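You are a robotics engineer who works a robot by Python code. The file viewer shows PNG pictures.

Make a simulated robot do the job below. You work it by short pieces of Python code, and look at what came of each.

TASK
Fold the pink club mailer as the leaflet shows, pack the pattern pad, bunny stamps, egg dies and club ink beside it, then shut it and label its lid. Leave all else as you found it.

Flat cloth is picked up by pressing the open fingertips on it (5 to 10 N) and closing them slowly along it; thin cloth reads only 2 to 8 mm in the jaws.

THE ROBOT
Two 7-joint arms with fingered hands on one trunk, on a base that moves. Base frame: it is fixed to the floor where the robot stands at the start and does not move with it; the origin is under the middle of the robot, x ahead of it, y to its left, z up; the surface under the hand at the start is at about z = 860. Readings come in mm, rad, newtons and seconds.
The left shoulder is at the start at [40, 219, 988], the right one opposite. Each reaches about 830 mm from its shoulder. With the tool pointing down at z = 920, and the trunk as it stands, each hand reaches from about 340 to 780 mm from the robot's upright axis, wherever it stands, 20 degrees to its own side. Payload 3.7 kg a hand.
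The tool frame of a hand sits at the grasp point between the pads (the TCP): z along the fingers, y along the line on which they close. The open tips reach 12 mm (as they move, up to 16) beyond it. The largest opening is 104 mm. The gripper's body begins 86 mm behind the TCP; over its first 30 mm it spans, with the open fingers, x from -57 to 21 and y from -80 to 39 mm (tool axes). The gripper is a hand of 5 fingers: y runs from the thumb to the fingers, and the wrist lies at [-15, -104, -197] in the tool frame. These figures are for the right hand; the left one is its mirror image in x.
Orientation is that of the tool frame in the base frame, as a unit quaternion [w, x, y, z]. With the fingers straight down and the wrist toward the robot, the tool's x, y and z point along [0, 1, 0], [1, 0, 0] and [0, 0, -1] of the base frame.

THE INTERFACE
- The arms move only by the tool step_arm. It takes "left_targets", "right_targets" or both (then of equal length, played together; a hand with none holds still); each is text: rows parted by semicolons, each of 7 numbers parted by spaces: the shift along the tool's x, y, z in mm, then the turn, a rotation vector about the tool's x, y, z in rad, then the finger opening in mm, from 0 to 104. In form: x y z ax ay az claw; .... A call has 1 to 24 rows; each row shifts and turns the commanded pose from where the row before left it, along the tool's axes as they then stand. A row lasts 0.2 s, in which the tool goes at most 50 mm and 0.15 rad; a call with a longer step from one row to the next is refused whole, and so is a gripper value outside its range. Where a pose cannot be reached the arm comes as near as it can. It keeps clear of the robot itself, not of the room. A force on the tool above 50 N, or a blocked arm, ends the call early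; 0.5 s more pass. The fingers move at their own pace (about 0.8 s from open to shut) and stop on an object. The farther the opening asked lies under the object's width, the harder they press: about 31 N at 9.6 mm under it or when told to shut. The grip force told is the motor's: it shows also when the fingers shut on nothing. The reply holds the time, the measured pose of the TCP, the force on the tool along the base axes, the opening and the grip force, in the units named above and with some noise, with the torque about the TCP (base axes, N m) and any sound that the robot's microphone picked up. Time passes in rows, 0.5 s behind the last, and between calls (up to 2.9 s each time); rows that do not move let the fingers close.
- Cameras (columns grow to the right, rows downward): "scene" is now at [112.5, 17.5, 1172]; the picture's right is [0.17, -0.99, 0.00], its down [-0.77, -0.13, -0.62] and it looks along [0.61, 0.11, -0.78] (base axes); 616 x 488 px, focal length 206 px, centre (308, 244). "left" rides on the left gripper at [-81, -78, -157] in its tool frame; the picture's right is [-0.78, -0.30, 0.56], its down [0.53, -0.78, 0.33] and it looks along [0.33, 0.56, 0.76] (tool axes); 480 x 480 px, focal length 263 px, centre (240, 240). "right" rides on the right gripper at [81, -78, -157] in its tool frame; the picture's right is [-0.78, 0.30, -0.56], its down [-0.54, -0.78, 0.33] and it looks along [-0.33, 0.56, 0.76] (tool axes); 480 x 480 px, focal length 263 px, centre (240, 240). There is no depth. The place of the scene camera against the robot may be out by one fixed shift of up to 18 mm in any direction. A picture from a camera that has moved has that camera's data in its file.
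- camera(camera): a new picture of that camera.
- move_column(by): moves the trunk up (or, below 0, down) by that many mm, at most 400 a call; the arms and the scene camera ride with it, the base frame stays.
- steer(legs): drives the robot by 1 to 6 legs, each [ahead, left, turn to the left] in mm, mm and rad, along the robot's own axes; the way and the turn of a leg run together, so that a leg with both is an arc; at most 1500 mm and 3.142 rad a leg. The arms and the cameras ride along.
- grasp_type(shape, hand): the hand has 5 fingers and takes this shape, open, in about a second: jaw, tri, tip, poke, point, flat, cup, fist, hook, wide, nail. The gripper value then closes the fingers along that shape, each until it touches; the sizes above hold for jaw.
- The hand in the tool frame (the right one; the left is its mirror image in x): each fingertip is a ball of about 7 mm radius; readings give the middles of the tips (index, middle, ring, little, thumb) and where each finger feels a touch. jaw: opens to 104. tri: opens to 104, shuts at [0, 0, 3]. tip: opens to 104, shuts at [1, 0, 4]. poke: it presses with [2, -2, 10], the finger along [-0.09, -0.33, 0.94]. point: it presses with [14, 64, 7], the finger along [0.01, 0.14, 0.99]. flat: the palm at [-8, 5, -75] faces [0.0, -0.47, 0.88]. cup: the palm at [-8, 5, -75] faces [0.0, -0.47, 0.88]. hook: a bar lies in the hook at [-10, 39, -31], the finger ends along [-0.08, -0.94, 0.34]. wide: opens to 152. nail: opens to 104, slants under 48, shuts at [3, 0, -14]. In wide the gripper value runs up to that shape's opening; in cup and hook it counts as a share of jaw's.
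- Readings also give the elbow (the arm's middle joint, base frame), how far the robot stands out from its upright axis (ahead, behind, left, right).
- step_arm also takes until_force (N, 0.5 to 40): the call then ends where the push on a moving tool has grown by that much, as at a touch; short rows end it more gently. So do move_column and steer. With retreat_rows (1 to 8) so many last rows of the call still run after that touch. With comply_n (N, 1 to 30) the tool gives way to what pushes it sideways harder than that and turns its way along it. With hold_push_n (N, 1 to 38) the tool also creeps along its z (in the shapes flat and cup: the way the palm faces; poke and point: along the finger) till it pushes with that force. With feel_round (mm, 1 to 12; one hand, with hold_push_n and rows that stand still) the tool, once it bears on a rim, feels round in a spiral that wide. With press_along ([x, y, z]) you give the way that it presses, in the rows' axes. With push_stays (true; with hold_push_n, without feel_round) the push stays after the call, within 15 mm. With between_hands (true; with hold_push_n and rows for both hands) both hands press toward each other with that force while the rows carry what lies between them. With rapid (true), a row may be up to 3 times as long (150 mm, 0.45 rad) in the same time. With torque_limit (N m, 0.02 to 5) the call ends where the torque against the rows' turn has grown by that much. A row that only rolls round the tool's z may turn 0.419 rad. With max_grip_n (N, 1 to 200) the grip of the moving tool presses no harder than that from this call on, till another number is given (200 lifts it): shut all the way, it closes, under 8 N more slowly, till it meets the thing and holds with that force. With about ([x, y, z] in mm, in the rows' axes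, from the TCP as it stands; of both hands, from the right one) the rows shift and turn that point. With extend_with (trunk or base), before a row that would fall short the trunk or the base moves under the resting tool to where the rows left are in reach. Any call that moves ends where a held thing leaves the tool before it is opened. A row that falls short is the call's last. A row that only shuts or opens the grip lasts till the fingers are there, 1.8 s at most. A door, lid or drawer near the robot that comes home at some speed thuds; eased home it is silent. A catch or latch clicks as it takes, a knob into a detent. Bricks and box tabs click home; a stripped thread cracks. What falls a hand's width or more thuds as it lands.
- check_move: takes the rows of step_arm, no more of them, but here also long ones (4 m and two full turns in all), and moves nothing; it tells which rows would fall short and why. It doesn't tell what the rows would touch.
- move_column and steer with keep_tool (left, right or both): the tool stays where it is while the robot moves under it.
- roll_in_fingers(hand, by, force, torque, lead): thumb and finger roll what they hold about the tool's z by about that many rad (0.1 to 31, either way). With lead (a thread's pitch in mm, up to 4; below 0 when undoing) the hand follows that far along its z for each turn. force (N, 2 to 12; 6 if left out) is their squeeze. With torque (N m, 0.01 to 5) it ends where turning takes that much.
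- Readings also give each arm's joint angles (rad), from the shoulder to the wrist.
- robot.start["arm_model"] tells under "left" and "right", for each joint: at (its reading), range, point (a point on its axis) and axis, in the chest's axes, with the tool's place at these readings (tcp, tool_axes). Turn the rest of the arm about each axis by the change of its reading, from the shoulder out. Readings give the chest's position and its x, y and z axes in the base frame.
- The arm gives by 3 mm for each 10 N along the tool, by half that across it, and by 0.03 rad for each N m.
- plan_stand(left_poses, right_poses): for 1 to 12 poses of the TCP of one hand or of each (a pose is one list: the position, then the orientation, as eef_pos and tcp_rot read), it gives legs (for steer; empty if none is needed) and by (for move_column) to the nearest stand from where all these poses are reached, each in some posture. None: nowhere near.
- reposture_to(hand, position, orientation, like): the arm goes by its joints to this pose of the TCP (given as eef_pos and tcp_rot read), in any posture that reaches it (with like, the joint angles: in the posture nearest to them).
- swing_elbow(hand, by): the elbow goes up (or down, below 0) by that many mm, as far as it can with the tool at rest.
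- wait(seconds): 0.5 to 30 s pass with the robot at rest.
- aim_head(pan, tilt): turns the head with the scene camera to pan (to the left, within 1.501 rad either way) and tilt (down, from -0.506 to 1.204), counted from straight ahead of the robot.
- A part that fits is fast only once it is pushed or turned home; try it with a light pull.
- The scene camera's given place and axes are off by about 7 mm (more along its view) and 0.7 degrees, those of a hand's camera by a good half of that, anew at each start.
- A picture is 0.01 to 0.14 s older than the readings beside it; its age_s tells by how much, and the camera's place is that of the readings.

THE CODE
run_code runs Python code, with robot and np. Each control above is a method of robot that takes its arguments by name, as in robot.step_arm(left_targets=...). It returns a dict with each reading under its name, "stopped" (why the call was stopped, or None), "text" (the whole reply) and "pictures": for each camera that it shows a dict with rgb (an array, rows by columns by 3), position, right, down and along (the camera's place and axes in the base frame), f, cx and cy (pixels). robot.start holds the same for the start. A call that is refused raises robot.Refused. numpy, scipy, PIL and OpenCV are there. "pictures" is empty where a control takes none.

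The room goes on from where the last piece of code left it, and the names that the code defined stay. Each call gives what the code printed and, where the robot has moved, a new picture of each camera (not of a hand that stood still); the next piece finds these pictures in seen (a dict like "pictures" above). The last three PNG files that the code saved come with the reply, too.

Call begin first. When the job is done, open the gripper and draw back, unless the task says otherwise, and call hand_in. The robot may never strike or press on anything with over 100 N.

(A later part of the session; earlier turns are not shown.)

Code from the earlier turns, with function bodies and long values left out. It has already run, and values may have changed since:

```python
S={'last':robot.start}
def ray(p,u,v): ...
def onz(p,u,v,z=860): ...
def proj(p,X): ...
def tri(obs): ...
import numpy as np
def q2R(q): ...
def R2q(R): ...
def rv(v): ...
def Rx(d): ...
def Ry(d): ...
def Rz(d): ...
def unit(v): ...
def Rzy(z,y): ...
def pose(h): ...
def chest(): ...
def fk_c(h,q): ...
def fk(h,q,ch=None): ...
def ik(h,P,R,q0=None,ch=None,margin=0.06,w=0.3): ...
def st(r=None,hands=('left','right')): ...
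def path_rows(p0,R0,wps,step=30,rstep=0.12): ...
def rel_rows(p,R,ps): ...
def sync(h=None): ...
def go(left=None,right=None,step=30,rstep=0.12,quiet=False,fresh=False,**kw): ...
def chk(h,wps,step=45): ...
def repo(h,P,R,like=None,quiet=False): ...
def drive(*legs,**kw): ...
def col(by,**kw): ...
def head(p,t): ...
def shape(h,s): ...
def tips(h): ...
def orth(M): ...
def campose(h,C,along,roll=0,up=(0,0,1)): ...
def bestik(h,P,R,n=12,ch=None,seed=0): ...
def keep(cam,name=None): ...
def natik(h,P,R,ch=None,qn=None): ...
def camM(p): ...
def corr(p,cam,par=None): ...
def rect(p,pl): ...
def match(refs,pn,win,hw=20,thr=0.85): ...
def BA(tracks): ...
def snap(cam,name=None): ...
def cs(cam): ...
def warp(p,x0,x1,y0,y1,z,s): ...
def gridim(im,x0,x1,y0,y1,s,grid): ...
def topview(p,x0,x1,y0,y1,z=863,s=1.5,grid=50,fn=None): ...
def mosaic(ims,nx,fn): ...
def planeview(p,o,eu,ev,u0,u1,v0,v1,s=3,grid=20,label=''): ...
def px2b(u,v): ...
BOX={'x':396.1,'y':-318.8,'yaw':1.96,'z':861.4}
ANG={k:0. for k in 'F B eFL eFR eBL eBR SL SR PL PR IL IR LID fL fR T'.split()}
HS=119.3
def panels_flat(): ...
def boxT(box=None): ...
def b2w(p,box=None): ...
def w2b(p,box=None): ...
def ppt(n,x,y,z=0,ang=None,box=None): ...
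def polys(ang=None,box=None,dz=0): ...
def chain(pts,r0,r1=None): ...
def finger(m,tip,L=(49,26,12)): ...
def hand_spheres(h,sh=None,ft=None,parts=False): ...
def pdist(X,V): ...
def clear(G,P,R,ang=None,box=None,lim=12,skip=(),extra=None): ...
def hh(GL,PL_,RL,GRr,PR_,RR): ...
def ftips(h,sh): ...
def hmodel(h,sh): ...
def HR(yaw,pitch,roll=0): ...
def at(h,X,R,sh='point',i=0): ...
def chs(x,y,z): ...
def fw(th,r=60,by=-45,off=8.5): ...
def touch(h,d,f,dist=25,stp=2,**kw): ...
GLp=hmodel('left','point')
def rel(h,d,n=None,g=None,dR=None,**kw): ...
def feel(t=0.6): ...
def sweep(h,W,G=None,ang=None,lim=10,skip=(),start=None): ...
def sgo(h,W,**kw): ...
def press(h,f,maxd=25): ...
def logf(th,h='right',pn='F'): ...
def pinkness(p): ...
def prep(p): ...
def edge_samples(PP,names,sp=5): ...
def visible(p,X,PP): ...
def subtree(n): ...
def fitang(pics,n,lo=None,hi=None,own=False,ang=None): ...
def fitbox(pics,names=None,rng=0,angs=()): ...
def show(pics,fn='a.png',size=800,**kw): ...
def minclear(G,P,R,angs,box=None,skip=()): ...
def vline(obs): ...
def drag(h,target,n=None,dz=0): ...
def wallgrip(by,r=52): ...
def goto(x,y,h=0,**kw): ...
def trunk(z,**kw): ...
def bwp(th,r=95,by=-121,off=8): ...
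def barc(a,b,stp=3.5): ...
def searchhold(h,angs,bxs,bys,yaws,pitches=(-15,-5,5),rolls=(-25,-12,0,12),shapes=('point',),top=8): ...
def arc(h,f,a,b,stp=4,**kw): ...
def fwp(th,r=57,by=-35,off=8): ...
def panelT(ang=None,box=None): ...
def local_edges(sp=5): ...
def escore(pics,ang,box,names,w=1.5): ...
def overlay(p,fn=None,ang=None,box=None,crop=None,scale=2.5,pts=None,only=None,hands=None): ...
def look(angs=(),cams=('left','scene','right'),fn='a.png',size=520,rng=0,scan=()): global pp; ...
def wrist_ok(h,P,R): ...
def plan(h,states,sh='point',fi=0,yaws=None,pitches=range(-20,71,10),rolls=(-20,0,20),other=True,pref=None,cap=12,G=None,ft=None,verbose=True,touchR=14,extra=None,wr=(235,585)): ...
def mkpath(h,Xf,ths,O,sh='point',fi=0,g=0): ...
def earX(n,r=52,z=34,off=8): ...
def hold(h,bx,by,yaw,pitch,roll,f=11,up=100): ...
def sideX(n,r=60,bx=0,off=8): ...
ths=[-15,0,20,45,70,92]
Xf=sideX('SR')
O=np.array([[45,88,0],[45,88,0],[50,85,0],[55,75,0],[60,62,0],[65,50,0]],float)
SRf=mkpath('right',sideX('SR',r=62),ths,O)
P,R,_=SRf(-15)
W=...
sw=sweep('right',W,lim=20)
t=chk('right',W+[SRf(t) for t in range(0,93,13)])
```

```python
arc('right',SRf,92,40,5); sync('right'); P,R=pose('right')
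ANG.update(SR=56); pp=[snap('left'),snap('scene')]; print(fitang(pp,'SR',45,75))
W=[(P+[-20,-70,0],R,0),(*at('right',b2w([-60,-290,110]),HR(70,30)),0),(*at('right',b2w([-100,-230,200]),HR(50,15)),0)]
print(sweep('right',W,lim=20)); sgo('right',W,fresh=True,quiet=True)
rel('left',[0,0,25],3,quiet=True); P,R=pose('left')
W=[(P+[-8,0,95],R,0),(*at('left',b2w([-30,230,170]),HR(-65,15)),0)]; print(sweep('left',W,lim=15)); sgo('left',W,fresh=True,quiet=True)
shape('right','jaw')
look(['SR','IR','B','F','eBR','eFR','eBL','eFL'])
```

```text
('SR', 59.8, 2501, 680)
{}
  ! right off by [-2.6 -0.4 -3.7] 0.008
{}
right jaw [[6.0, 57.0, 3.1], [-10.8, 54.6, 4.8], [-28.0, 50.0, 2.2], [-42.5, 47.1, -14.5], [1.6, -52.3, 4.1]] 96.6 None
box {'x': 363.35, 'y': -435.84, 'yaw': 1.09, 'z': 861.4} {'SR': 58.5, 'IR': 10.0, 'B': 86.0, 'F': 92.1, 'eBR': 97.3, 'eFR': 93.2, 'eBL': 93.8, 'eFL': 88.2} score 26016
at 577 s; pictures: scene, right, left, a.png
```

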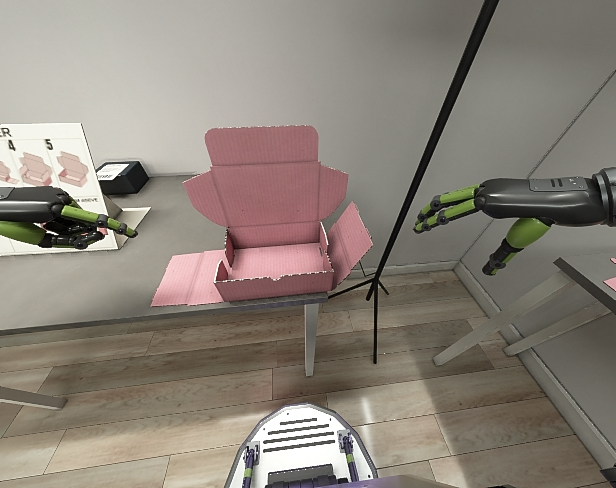

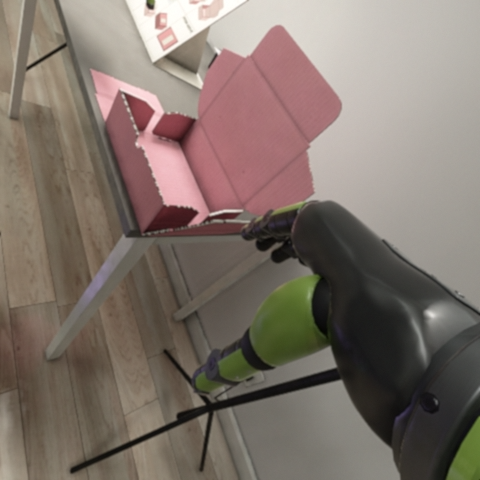

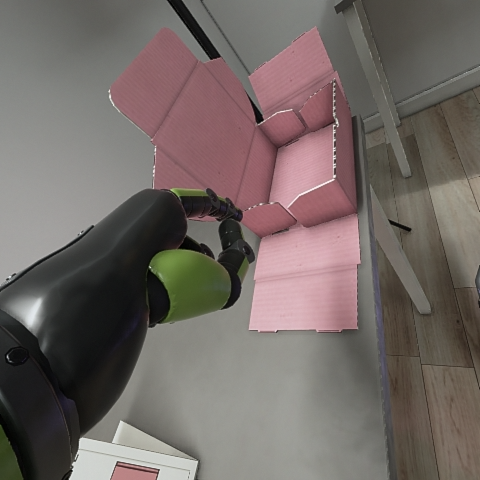

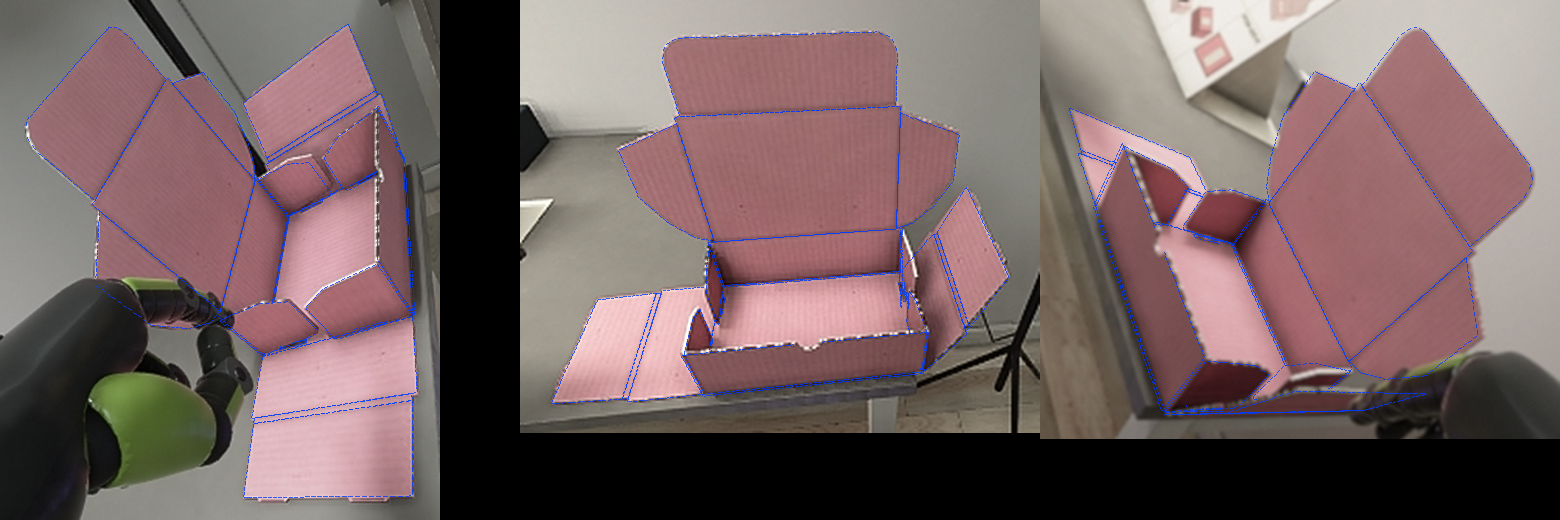

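```python
ANG['eBR']=86
goto(-175,-380); head(0,0.75); look(['B','F'],fn='b.png')
def grabfront(h='right',by=-40,r=55,g=6):
    P,R=wallgrip(by,r)
    W=[(P-R[:,2]*110,R,42),(P-R[:,2]*40,R,42)]
    G=hand_spheres(h,'jaw'); 
    if sgo(h,W,fresh=True,quiet=True) is None: return None
    print(sweep(h,[(P,R,42)],lim=10))
    go(**{h:[(P,R,42,4)]},fresh=True,quiet=True)
    go(**{h:[(P,R,0,6)]},max_grip_n=g,quiet=True); return feel()
r=grabfront()
if r:
    drag('right',(326,-360,1.0)); feel(); look(['B','F'],rng=8)
```

```text
base [-172.8, -377.7, 0.009] None
box {'x': 363.75, 'y': -436.58, 'yaw': 1.28, 'z': 861.4} {'B': 86.3, 'F': 91.3} score 21238
  ! right off by [-1.5  2.2 -0.8] 0.005
{}
  ! right off by [-1.7 -1.8 -0.6] 0.006
F L [-0.07, 0.22, -0.2] R [0.02, -0.26, 1.02] {'right_touch': [[6.3, -2.7, 4.4], [-10.7, -2.2, 3.4], [-27.4, -1.8, 0.5], [-41.8, -3.1, -12.4], [-0.6, -4.9, 3.3]]}
  ! right off by [ 26.4 -56.5   1.4] 0.006
F L [-0.11, 0.14, -0.53] R [-0.28, -0.09, -0.14] {'right_touch': [[6.6, -1.1, 5.2], [-11.7, -1.6, 2.7], [-27.2, -4.1, 1.0], None, [0.2, -4.3, 3.2]]}
box {'x': 354.53, 'y': -386.93, 'yaw': -4.16, 'z': 861.4} {'B': 91.7, 'F': 70.7} score 8434
at 589 s; pictures: scene, right, left, b.png, a.png
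```

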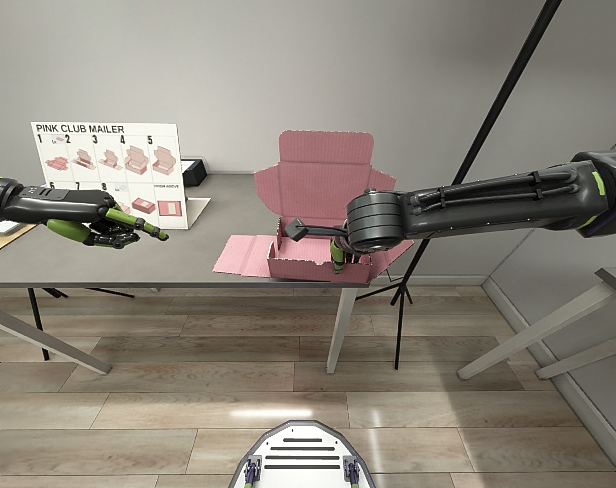

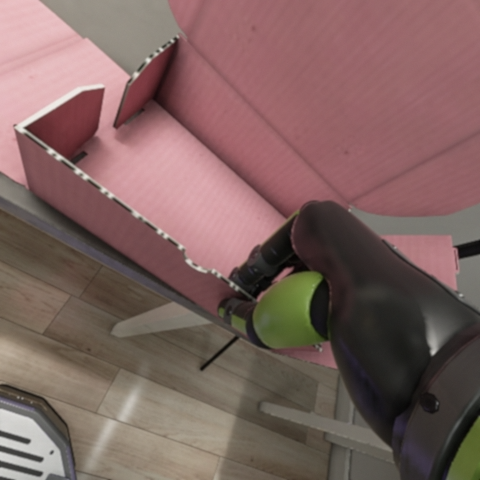

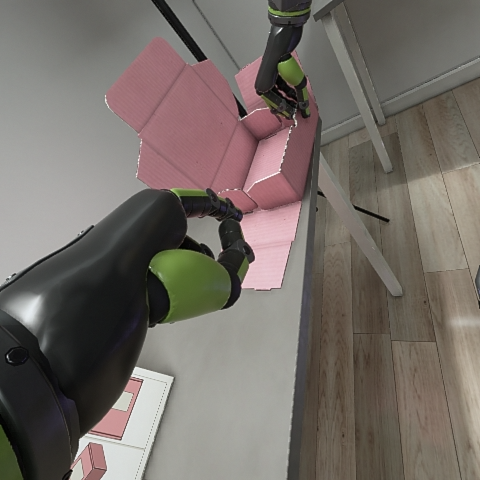

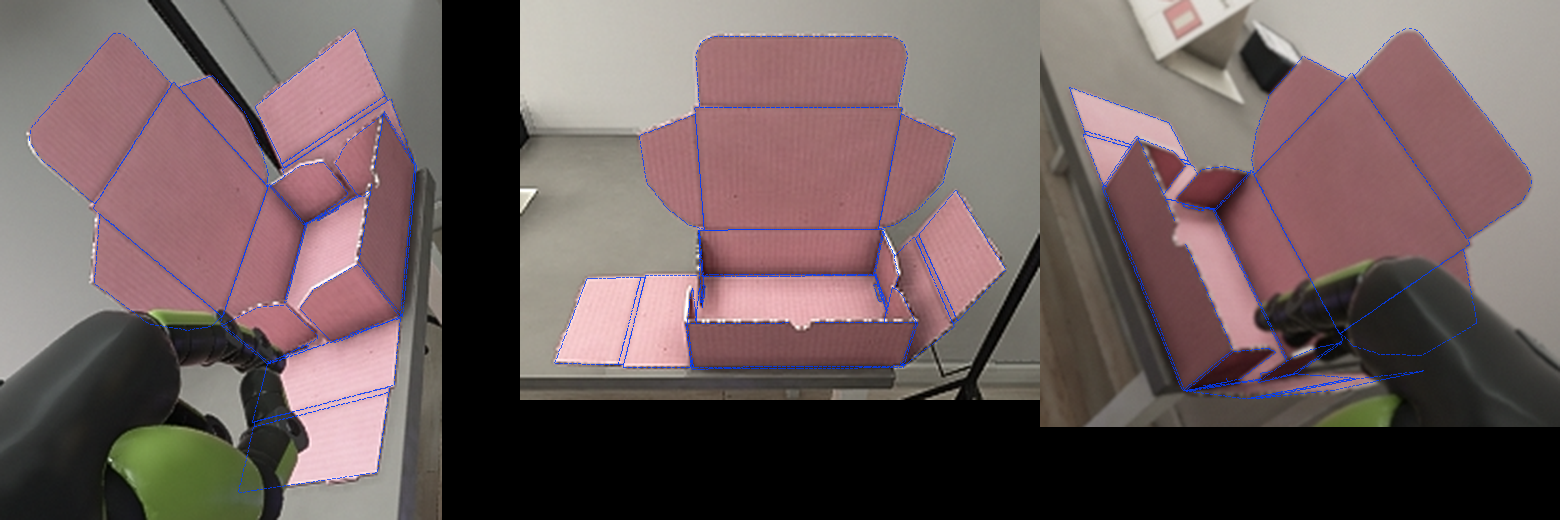

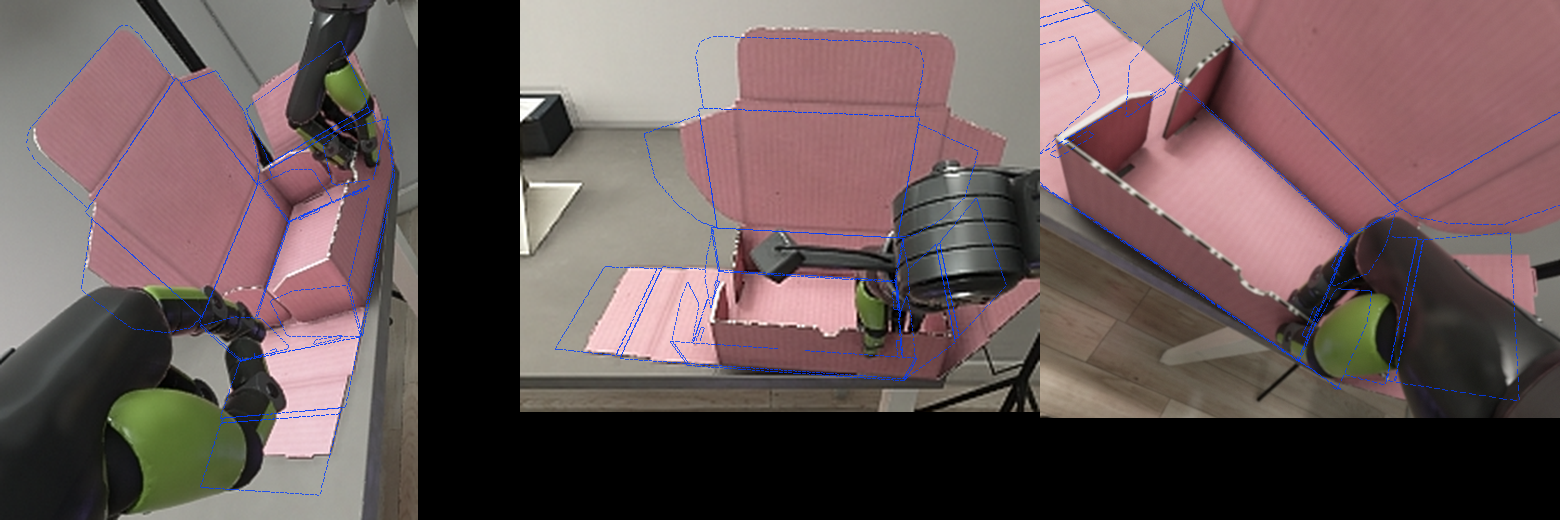

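```python
st()
ANG.update(F=91.5,B=86.3); BOX.update(x=357,y=-418,yaw=-2); fitbox(pp,rng=16,angs=['B','F']); show(pp,size=520)
P,R=pose('right'); print(chk('right',[(P+[-28,58,0],R,0)]))
```

```text
t 589.1 stopped: None
  left [228.7, -70.2, 1014.5] z [ 0.11 -0.23 -0.97] y [ 0.42 -0.87  0.26] F [0.1, 0.4, 0.6] w 96.1 g 0.0 point
     q [1.253, 1.487, -0.927, 1.862, 2.251, -1.213, -0.761] elb [-91.0, 153.1, 1086.8]
  right [275.9, -457.9, 917.9] z [-0.02  0.   -1.  ] y [ 1.    0.03 -0.02] F [0.8, 1.4, 0.1] w 0.2 g 6.2 jaw
     q [-1.161, 2.559, 1.223, 2.131, 1.157, -1.271, 1.627] elb [123.2, -755.9, 1189.8]
  * left_mean force [-0.11, 0.14, -0.53]
  * right_mean force [-0.28, -0.09, -0.14]
  * right_touch [[6.6, -1.1, 5.2], [-11.7, -1.6, 2.7], [-27.2, -4.1, 1.0], None, [0.2, -4.3, 3.2]]
box {'x': 353.44, 'y': -420.13, 'yaw': -3.66, 'z': 861.4} {'B': 86.3, 'F': 89.1} score 19865
right hand would fall short: row 1 (row 1: joint 1, 2 at its end (1 is at the shoulder); short by 63.0 mm and 0.0 rad; another posture of the arm reaches the last pose; with extend_with the robot looks for a place from which the rows are in reach)
right fingertips at the last pose, as now bent (base frame): [[251.0, -394.0, 913.0], [252.0, -410.0, 914.0], [250.0, -426.0, 917.0], [251.0, -441.0, 929.0], [238.0, -398.0, 915.0]]
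at 589 s; pictures: scene, a.png
```

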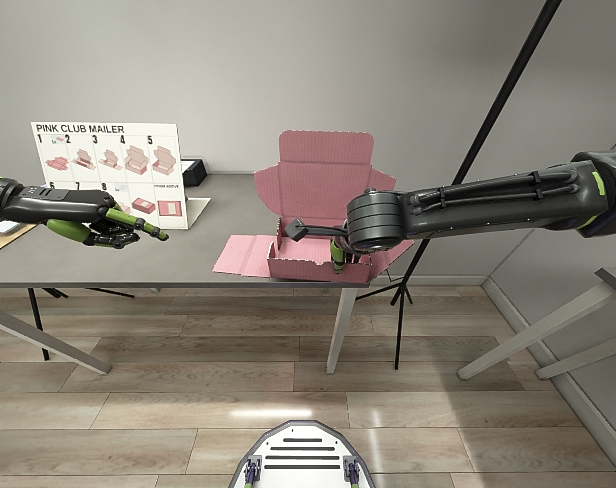

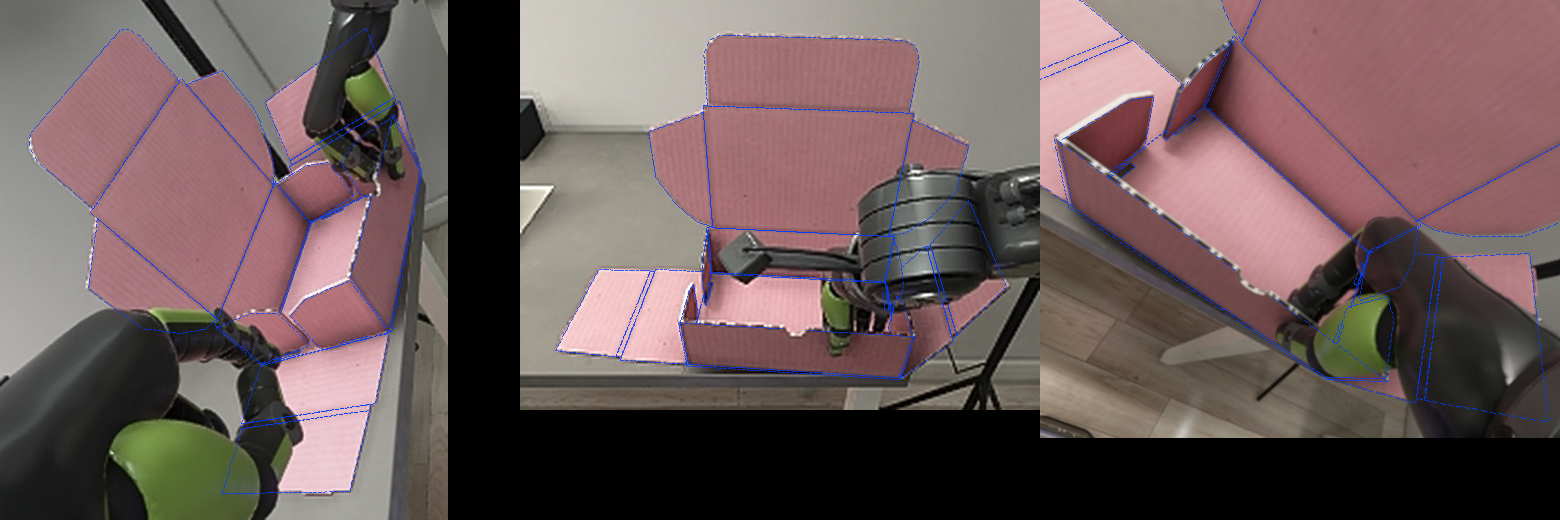

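```python
p0=pose('right')[0]; drive([-14,28,0],[-14,28,0]); d=pose('right')[0]-p0; BOX['x']+=d[0]; BOX['y']+=d[1]
look(['B','F'],rng=12,fn='b.png')
P,R=pose('right'); print(chk('right',[(P,Rz(8)@R,0)]))
```

```text
base [-204.4, -325.6, 0.007] None
box {'x': 324.1, 'y': -365.46, 'yaw': -4.99, 'z': 861.4} {'B': 85.7, 'F': 90.3} score 18453
every row is in reach
right fingertips at the last pose, as now bent (base frame): [[250.0, -395.0, 913.0], [252.0, -411.0, 914.0], [253.0, -427.0, 916.0], [256.0, -442.0, 929.0], [237.0, -401.0, 914.0]]
at 591 s; pictures: scene, right, left, b.png
```

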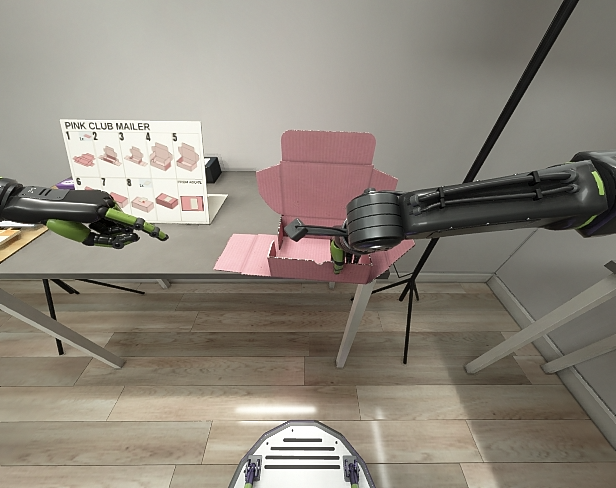

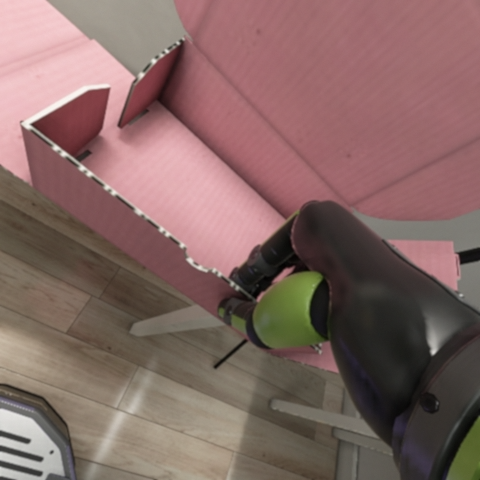

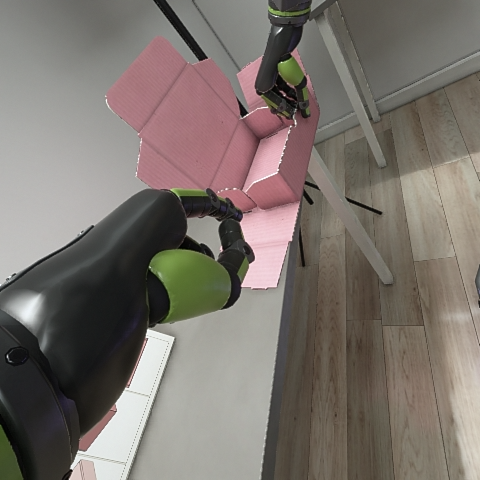

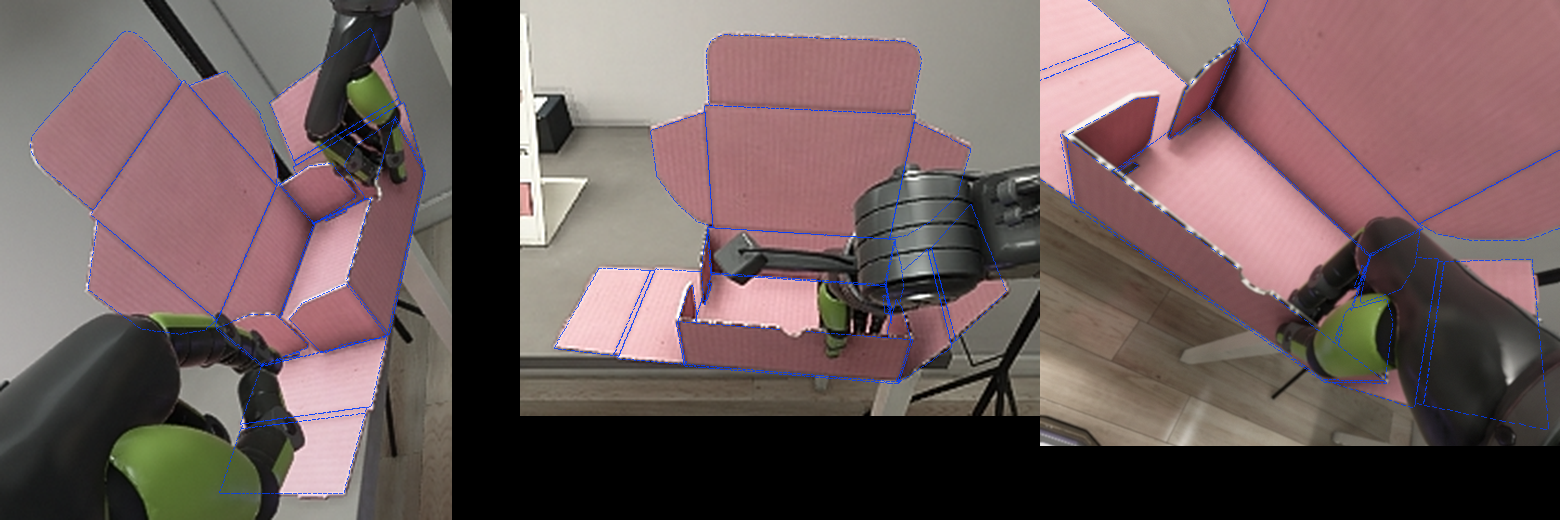

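```python
P,R=pose('right'); go(right=[(P,Rz(9)@R,0,8)],fresh=True,quiet=True)
BOX['yaw']=2; BOX['y']+=9; BOX['x']-=5; look(['B','F'],rng=12,fn='b.png')
P,R=pose('right'); go(right=[(P,R,42,4)],fresh=True,quiet=True)
W=[(P+[0,0,110],R,42)]; print(chk('right',W)); sgo('right',W)
look(['B','F'],rng=4)
```

```text
box {'x': 322.71, 'y': -362.33, 'yaw': -2.39, 'z': 861.4} {'B': 86.3, 'F': 90.9} score 18890
every row is in reach
right fingertips at the last pose, as now bent (base frame): [[273.0, -390.0, 1023.0], [276.0, -407.0, 1023.0], [279.0, -422.0, 1027.0], [284.0, -438.0, 1039.0], [217.0, -406.0, 1025.0]]
t 596.0 stopped: None
  right [246.2, -400.3, 1028.0] z [-0.03 -0.   -1.  ] y [ 0.98  0.18 -0.03] F [0.6, 0.0, 0.9] w 42.1 g 0.0 jaw
     q [-0.862, 2.525, 1.243, 2.026, 1.538, -1.189, 1.258] elb [52.5, -709.2, 1255.0]
  * right joints allow a turn about the tool's z of [0.175, -1.745]
box {'x': 322.13, 'y': -362.01, 'yaw': -1.65, 'z': 861.4} {'B': 86.0, 'F': 91.6} score 22848
at 596 s; pictures: scene, right, b.png, a.png
```

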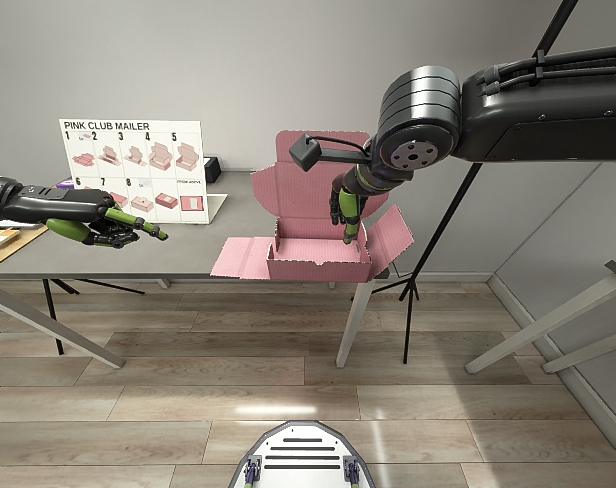

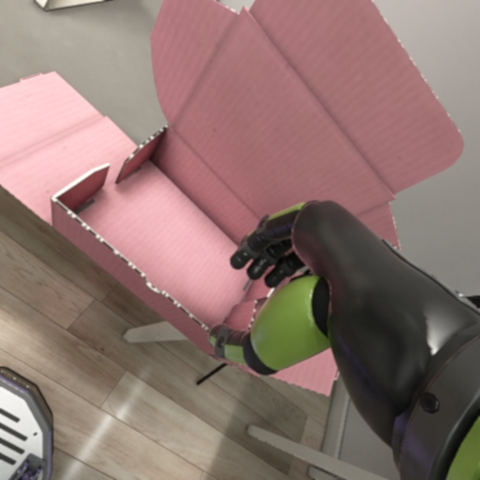

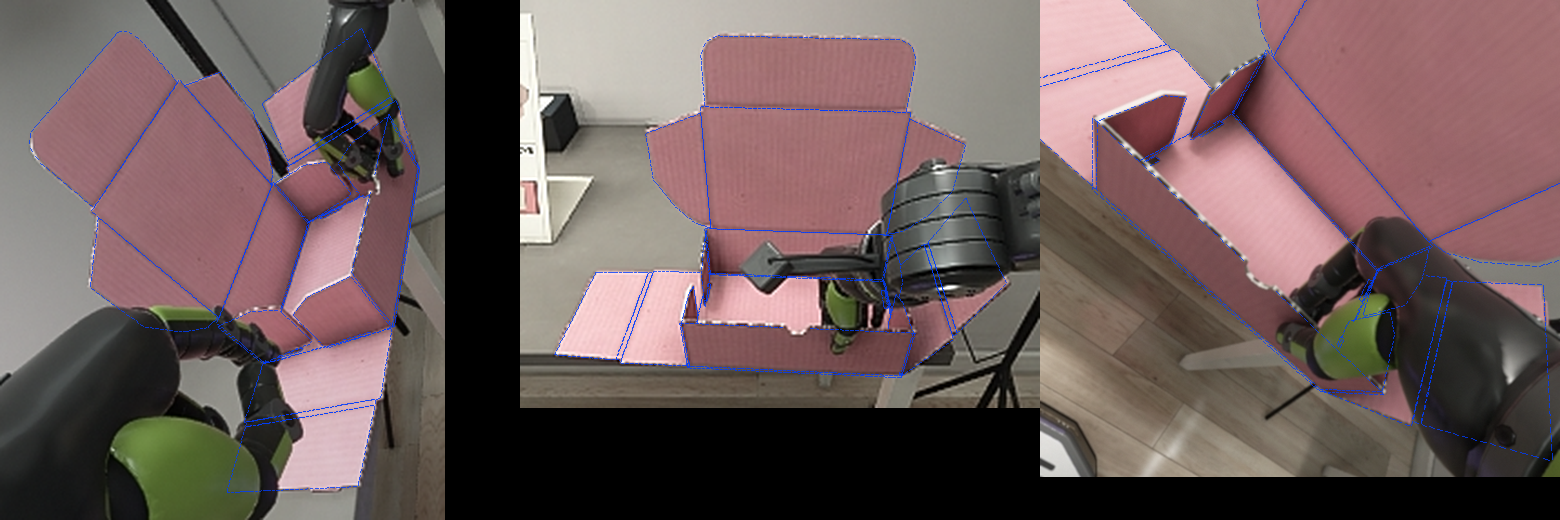

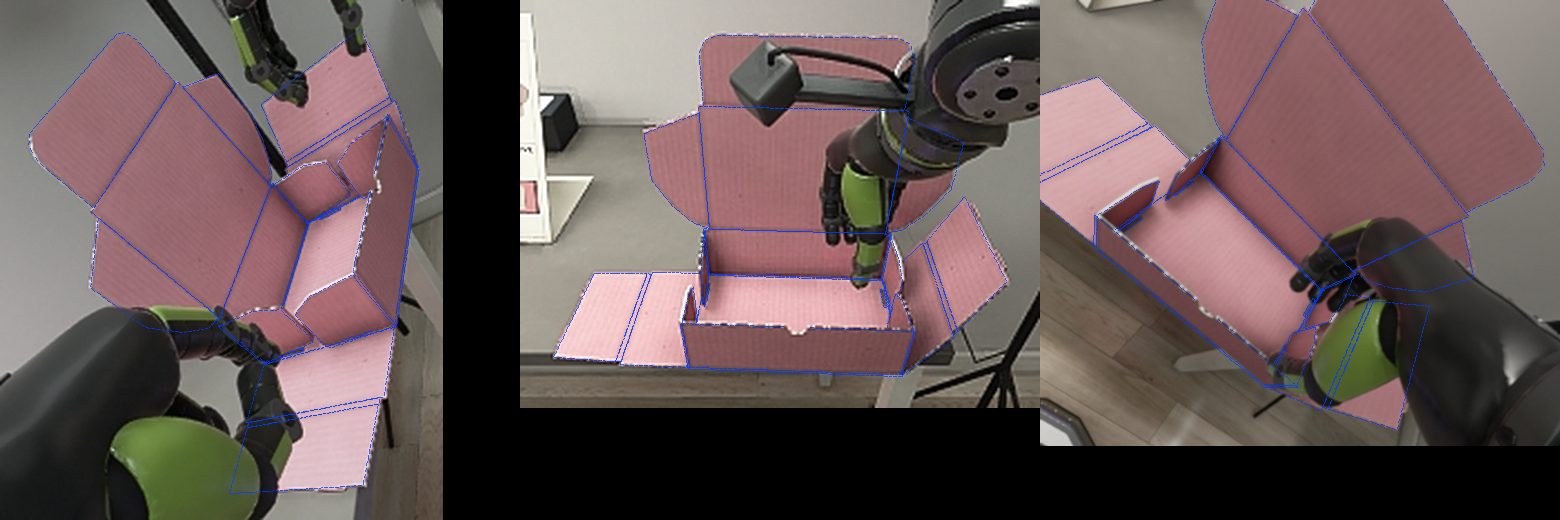

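```python
shape('right','point')
drive([-220,0,0])
bx,by,_=S['last']['robot x, y, heading']
P,R=np.array([bx+420,by-220,1080]),HR(50,10); q=natik('right',P,R); print(q); repo('right',P,R,q[0])
goto(-205,-340); head(0.05,0.75); look(['B','F','SR'],rng=4)
searchhold('right',[{}],(0,20),(30,55),(60,80),pitches=(-15,-5),rolls=(-10,0),top=5)
```

```text
right point [[14.4, 65.1, -1.0], [-9.3, -7.5, -55.0], [-24.6, -11.3, -57.0], [-37.9, -10.3, -60.6], [18.7, 32.2, -25.6]] 0.0 None
base [-421.8, -326.0, 0.002] None
(array([ 1.426,  1.17 , -0.773,  1.995,  1.811, -1.375,  0.013]), 0.0, 0.0, 0.52)
t 605.2 stopped: None
  right [-0.7, -546.9, 1081.7] z [ 0.11  0.13 -0.98] y [0.63 0.76 0.17] F [-0.6, -0.1, -0.2] w 96.0 g 0.1 point
     q [1.435, 1.201, -0.815, 2.012, 1.822, -1.333, -0.002] elb [-248.5, -835.7, 1088.1]
base [-202.5, -340.1, -0.0] None
box {'x': 323.03, 'y': -362.28, 'yaw': -1.35, 'z': 861.4} {'B': 85.5, 'F': 91.3, 'SR': 57.4} score 22087
(33.2, 'point', 0, 55, 80, -15, -10, 'thumb-base')
(33.2, 'point', 0, 30, 80, -15, -10, 'thumb-base')
(29.9, 'point', 20, 55, 60, -15, -10, 'little-LID')
(29.9, 'point', 20, 30, 60, -15, -10, 'little-LID')
(26.3, 'point', 0, 55, 60, -15, 0, 'thumb-F')
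at 608 s; pictures: scene, right, left, a.png
```

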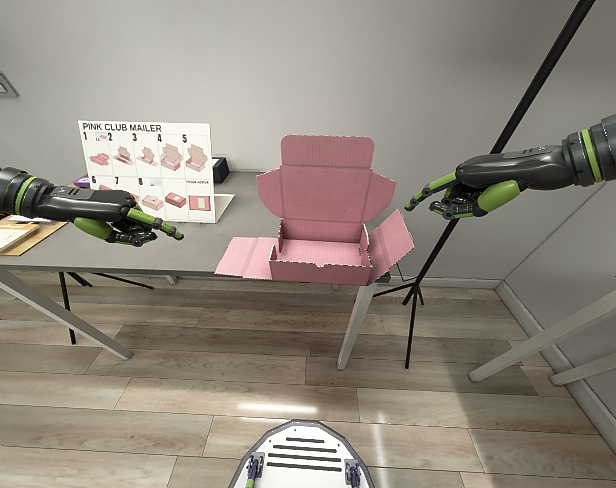

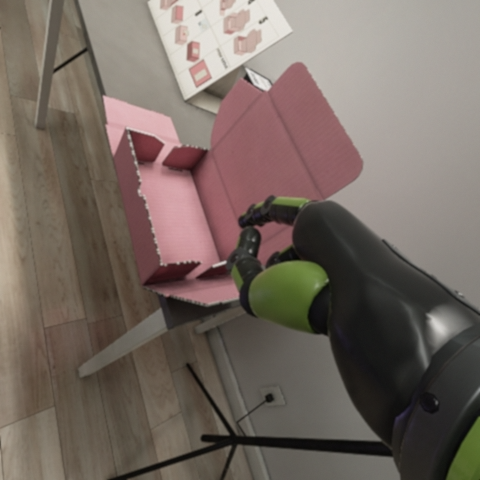

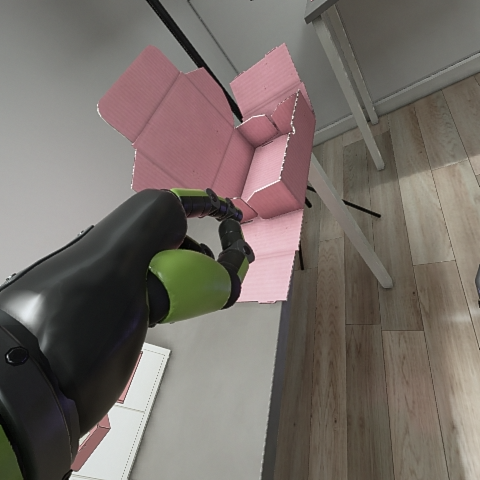

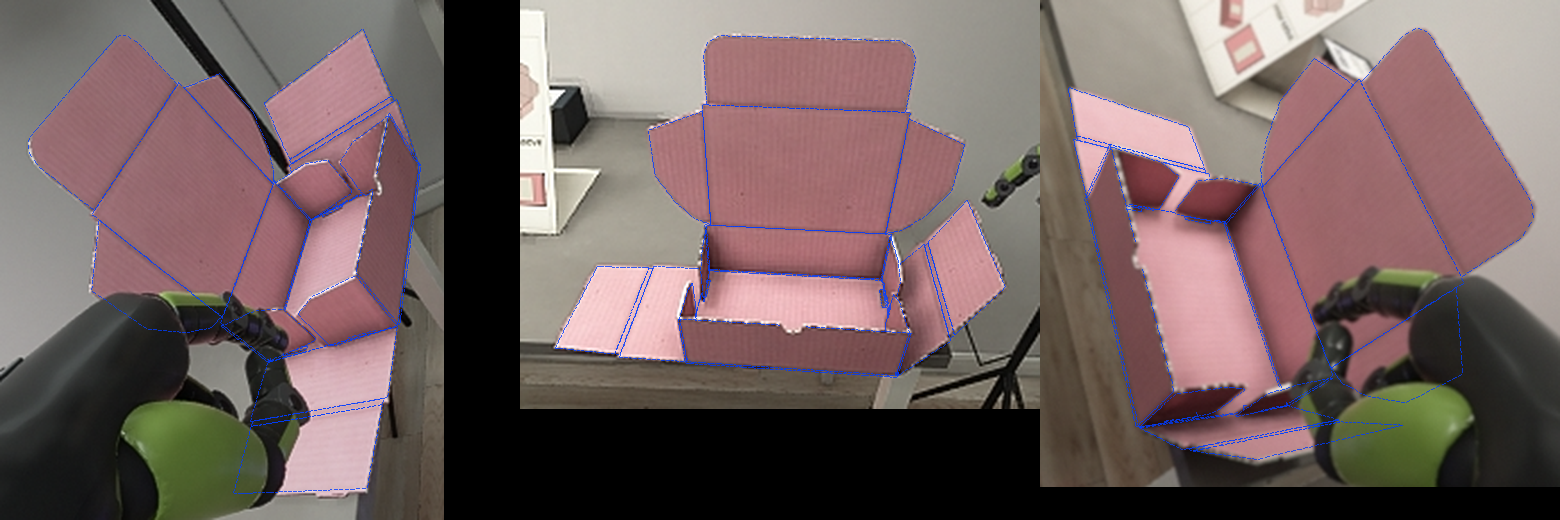

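```python
hold('right',-5,40,78,-8,-10)
Xf=lambda t: ppt('SL',np.interp(t,[0,18,45],[-69.5,-69.5,-40]),HS+60,-8,{'SL':t})
ths=[-15,0,18,45,70,90]
O=plan('left',[(Xf(t),{'SL':max(t,0)},['SL','table'] if t<1 else ['SL']) for t in ths],yaws=range(-80,1,10),pitches=range(20,91,10),rolls=(-20,0,20),pref=[-45,60,0],cap=8); SLf=mkpath('left',Xf,ths,O)
P,R,_=SLf(-15)
W=[(*at('left',b2w([-110,210,80]),HR(-60,35)),0),(P+[-32,10,5],R,0),(P,R,0)]
sw=sweep('left',W,lim=20); print(sw); t=chk('left',W+[SLf(t) for t in range(0,91,10)]); print(t)
```

```text
{}
  ! right off by [ 0.2  0.5 13.3] 0.005
touch right stopped in row 11 (right hand): the force on the tool changed by as much as was asked; the commanded pose now lies on the row's line, as far along as the tool got tip [ 318.8 -321.6  870.4] F [0.2, -0.2, 2.3] {'right_touch': [[18.3, 67.1, 6.1], None, None, None, None]}
  ! right off by [-1.1 -0.1  3.1] 0.006
  ! right off by [-2.2  0.   4.6] 0.016
  ! right off by [-1.2  0.7  4.8] 0.022
press right [-0.69, -1.56, 9.43] [-5.4 42.3  7.5]
0 [-10.  80.   0.] clear 19.0 PL:index wrist 433
1 [ 0. 80.  0.] clear 7.9 PL:index wrist 417
2 [ 0. 80.  0.] clear 7.8 PL:index wrist 401
3 [-10.  80.   0.] clear 4.1 table:thumb wrist 398
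4 [-30.  70.   0.] clear 6.8 PL:index wrist 370
5 [-30.  70.   0.] clear 0.0 eFL:index wrist 363
{'index-SL': 12.5, 'index-PL': 16.8, 'index-IL': 18.5, 'index-table': 16.0}
left hand would fall short: row 2 (row 2: the arm would meet the robot's body; short by 10.0 mm and 0.07 rad; another posture of the arm reaches the last pose; with extend_with the robot looks for a place from which the rows are in reach)
left fingertips at the last pose, as now bent (base frame): [[287.0, -233.0, 921.0], [231.0, -175.0, 875.0], [233.0, -158.0, 875.0], [236.0, -146.0, 876.0], [253.0, -219.0, 900.0]]
at 618 s; pictures: scene, right
```

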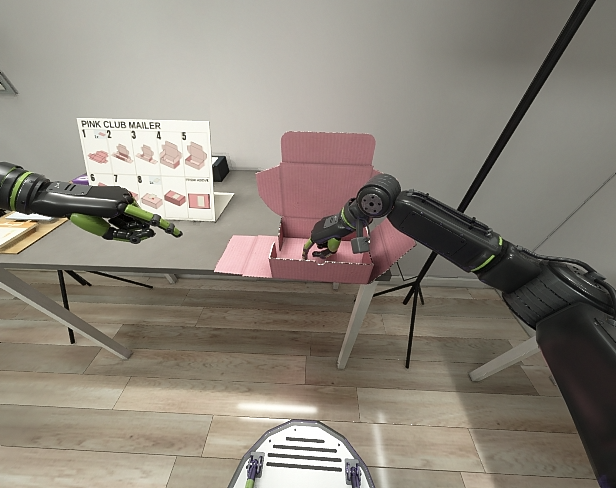

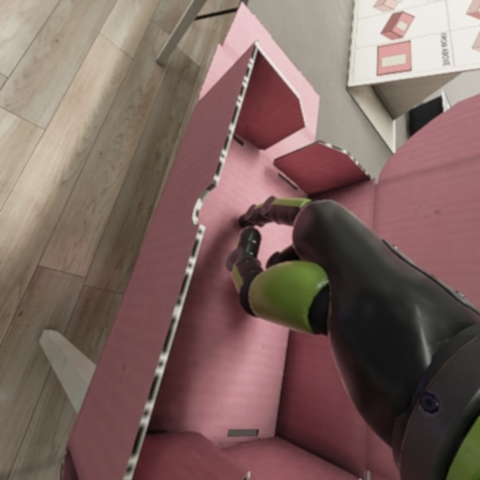

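```python
Xf=lambda t: ppt('SL',np.interp(t,[0,20,50],[-69.5,-69.5,-50]),HS+60,-8,{'SL':t})
O=np.array([[-35,75,0],[-35,75,0],[-35,72,0],[-38,62,0],[-48,50,0],[-58,42,0]],float); SLf=mkpath('left',Xf,ths,O)
for t in(0,18,35,50,70,88): print(t,clear(GLp,*SLf(t)[:2],{'SL':t},lim=6))
P,R,_=SLf(-15)
W=[(*at('left',b2w([-110,215,80]),HR(-65,35)),0),(*at('left',b2w([-100,200,-25]),HR(-48,68)),0),(P,R,0)]
sw=sweep('left',W,lim=20); print(sw); t=chk('left',W+[SLf(t) for t in range(0,91,10)]); print(t)
if min(sw.values())>4 and t.startswith('every'):
    go(left=W[:2],fresh=True,quiet=True); go(left=[(P,R,0)],fresh=True,quiet=True,step=10); print(w2b(tips('left')[0]))
    arc('left',SLf,-15,25,4); logf(25,'left','SL'); arc('left',SLf,25,55,4); logf(55,'left','SL'); ANG['SL']=55; look(['SL','IL','B','eBL'])
```

```text
0 {'index-SL': -3.4, 'index-PL': 1.2, 'index-IL': 5.3, 'index-table': 4.3}
18 {'index-SL': -1.6, 'index-PL': 1.9}
35 {'index-SL': -0.5, 'index-PL': 1.4, 'index-IL': 4.0}
50 {'index-SL': -0.5, 'index-PL': 2.7, 'index-IL': 5.5}
70 {'index-SL': -0.5, 'index-PL': 4.8}
88 {'index-eFL': 2.4, 'index-SL': -0.5}
{'index-SL': 13.0, 'index-PL': 15.7, 'index-IL': 17.8, 'index-table': 16.0}
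every row is in reach
left fingertips at the last pose, as now bent (base frame): [[276.0, -233.0, 921.0], [248.0, -145.0, 917.0], [258.0, -131.0, 919.0], [267.0, -123.0, 922.0], [250.0, -200.0, 919.0]]
  ! left off by [0.3 1.9 1.8] 0.004
  ! left off by [ 1.1 -3.2 -1.3] 0.007
[-67.634 172.053 -25.973]
25 F [-0.58  0.29 -3.2 ] M 0.183 contact [-70.8 174.4  22.8] 1 other [-0.46, 0.06, 9.65] {}
55 F [ 0.45  1.44 -2.  ] M 0.125 contact [-47.6 150.1  43.5] 1 other [-0.35, -0.85, 10.01] {}
box {'x': 324.62, 'y': -363.25, 'yaw': -1.81, 'z': 861.4} {'SL': 56.8, 'IL': -0.3, 'B': 86.5, 'eBL': 91.2} score 18942
at 629 s; pictures: scene, right, left, a.png
```

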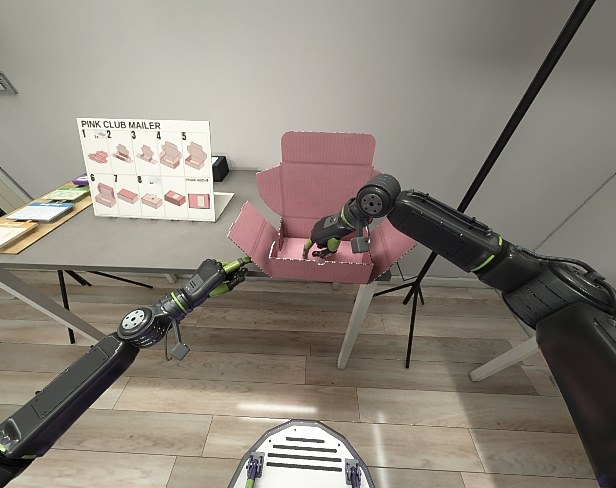

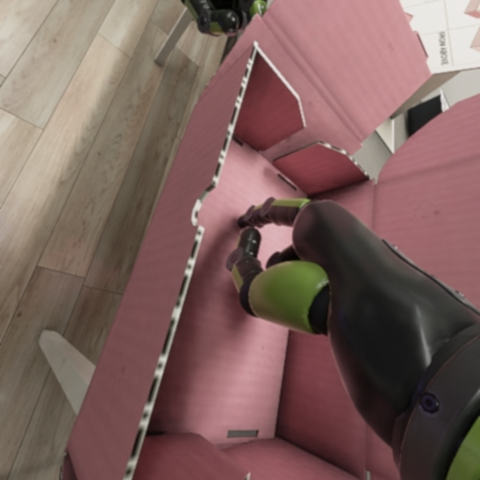

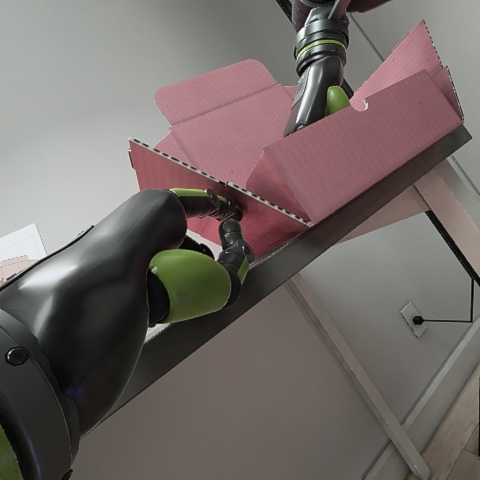

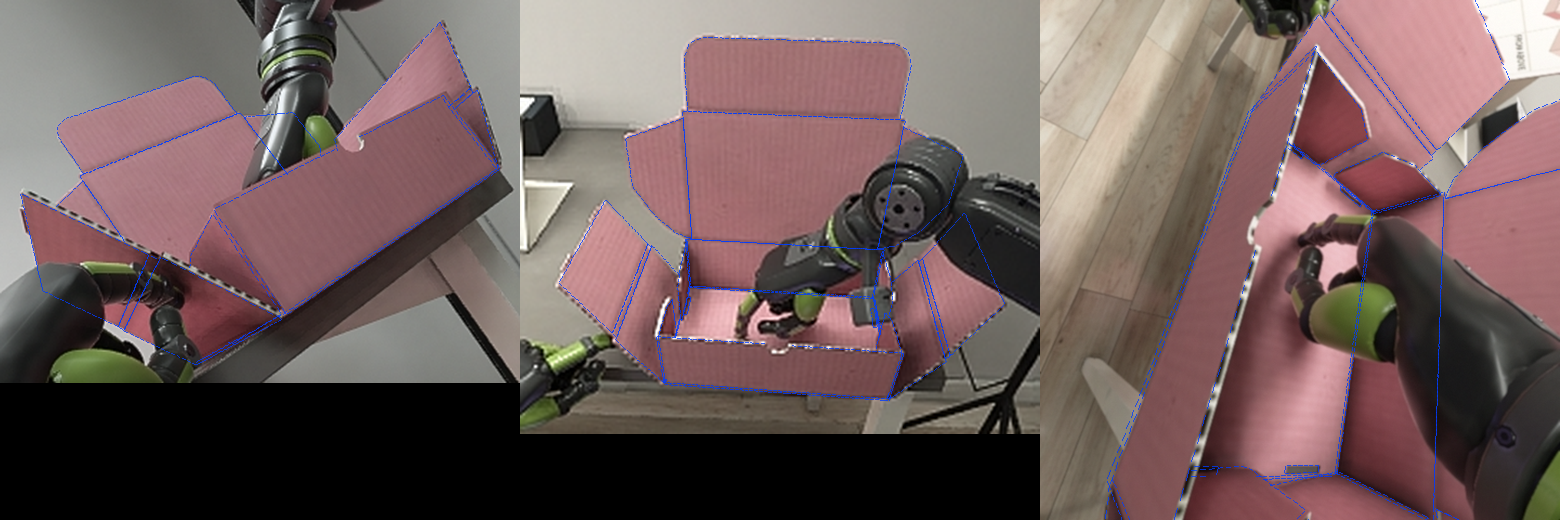

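```python
Xf=lambda t: ppt('SL',np.interp(t,[55,80],[-50,-25]),HS+60,-8,{'SL':t}); SLf=mkpath('left',Xf,ths,O)
arc('left',SLf,55,80,4); logf(80,'left','SL'); arc('left',SLf,80,88,3); logf(88,'left','SL')
ANG.update(SL=88,eFL=90); look(['SL','IL','B','F'],fn='b.png')
arc('left',SLf,88,42,5); ANG['SL']=58; look(['SL','IL','B','F','eBL','eFL'])
```

```text
! left off by [ 0.7 -1.6 -3. ] 0.004
80 F [-0.4   1.53 -0.14] M 0.087 contact [-23.3 127.1  56.7] 1 other [-0.57, -1.62, 10.81] {}
88 F [ 0.21  4.12 -0.55] M 0.229 contact [-23.3 122.   55.2] 1 other [-0.9, -2.34, 10.62] {}
box {'x': 323.33, 'y': -361.83, 'yaw': -1.7, 'z': 861.4} {'SL': 90.0, 'IL': 0.1, 'B': 86.5, 'F': 91.1} score 22368
  ! left off by [-1.3 -1.6 -1.4] 0.004
box {'x': 323.12, 'y': -361.87, 'yaw': -1.72, 'z': 861.4} {'SL': 59.8, 'IL': 2.4, 'B': 85.8, 'F': 90.7, 'eBL': 94.0, 'eFL': 90.3} score 19404
at 637 s; pictures: scene, right, left, b.png, a.png
```

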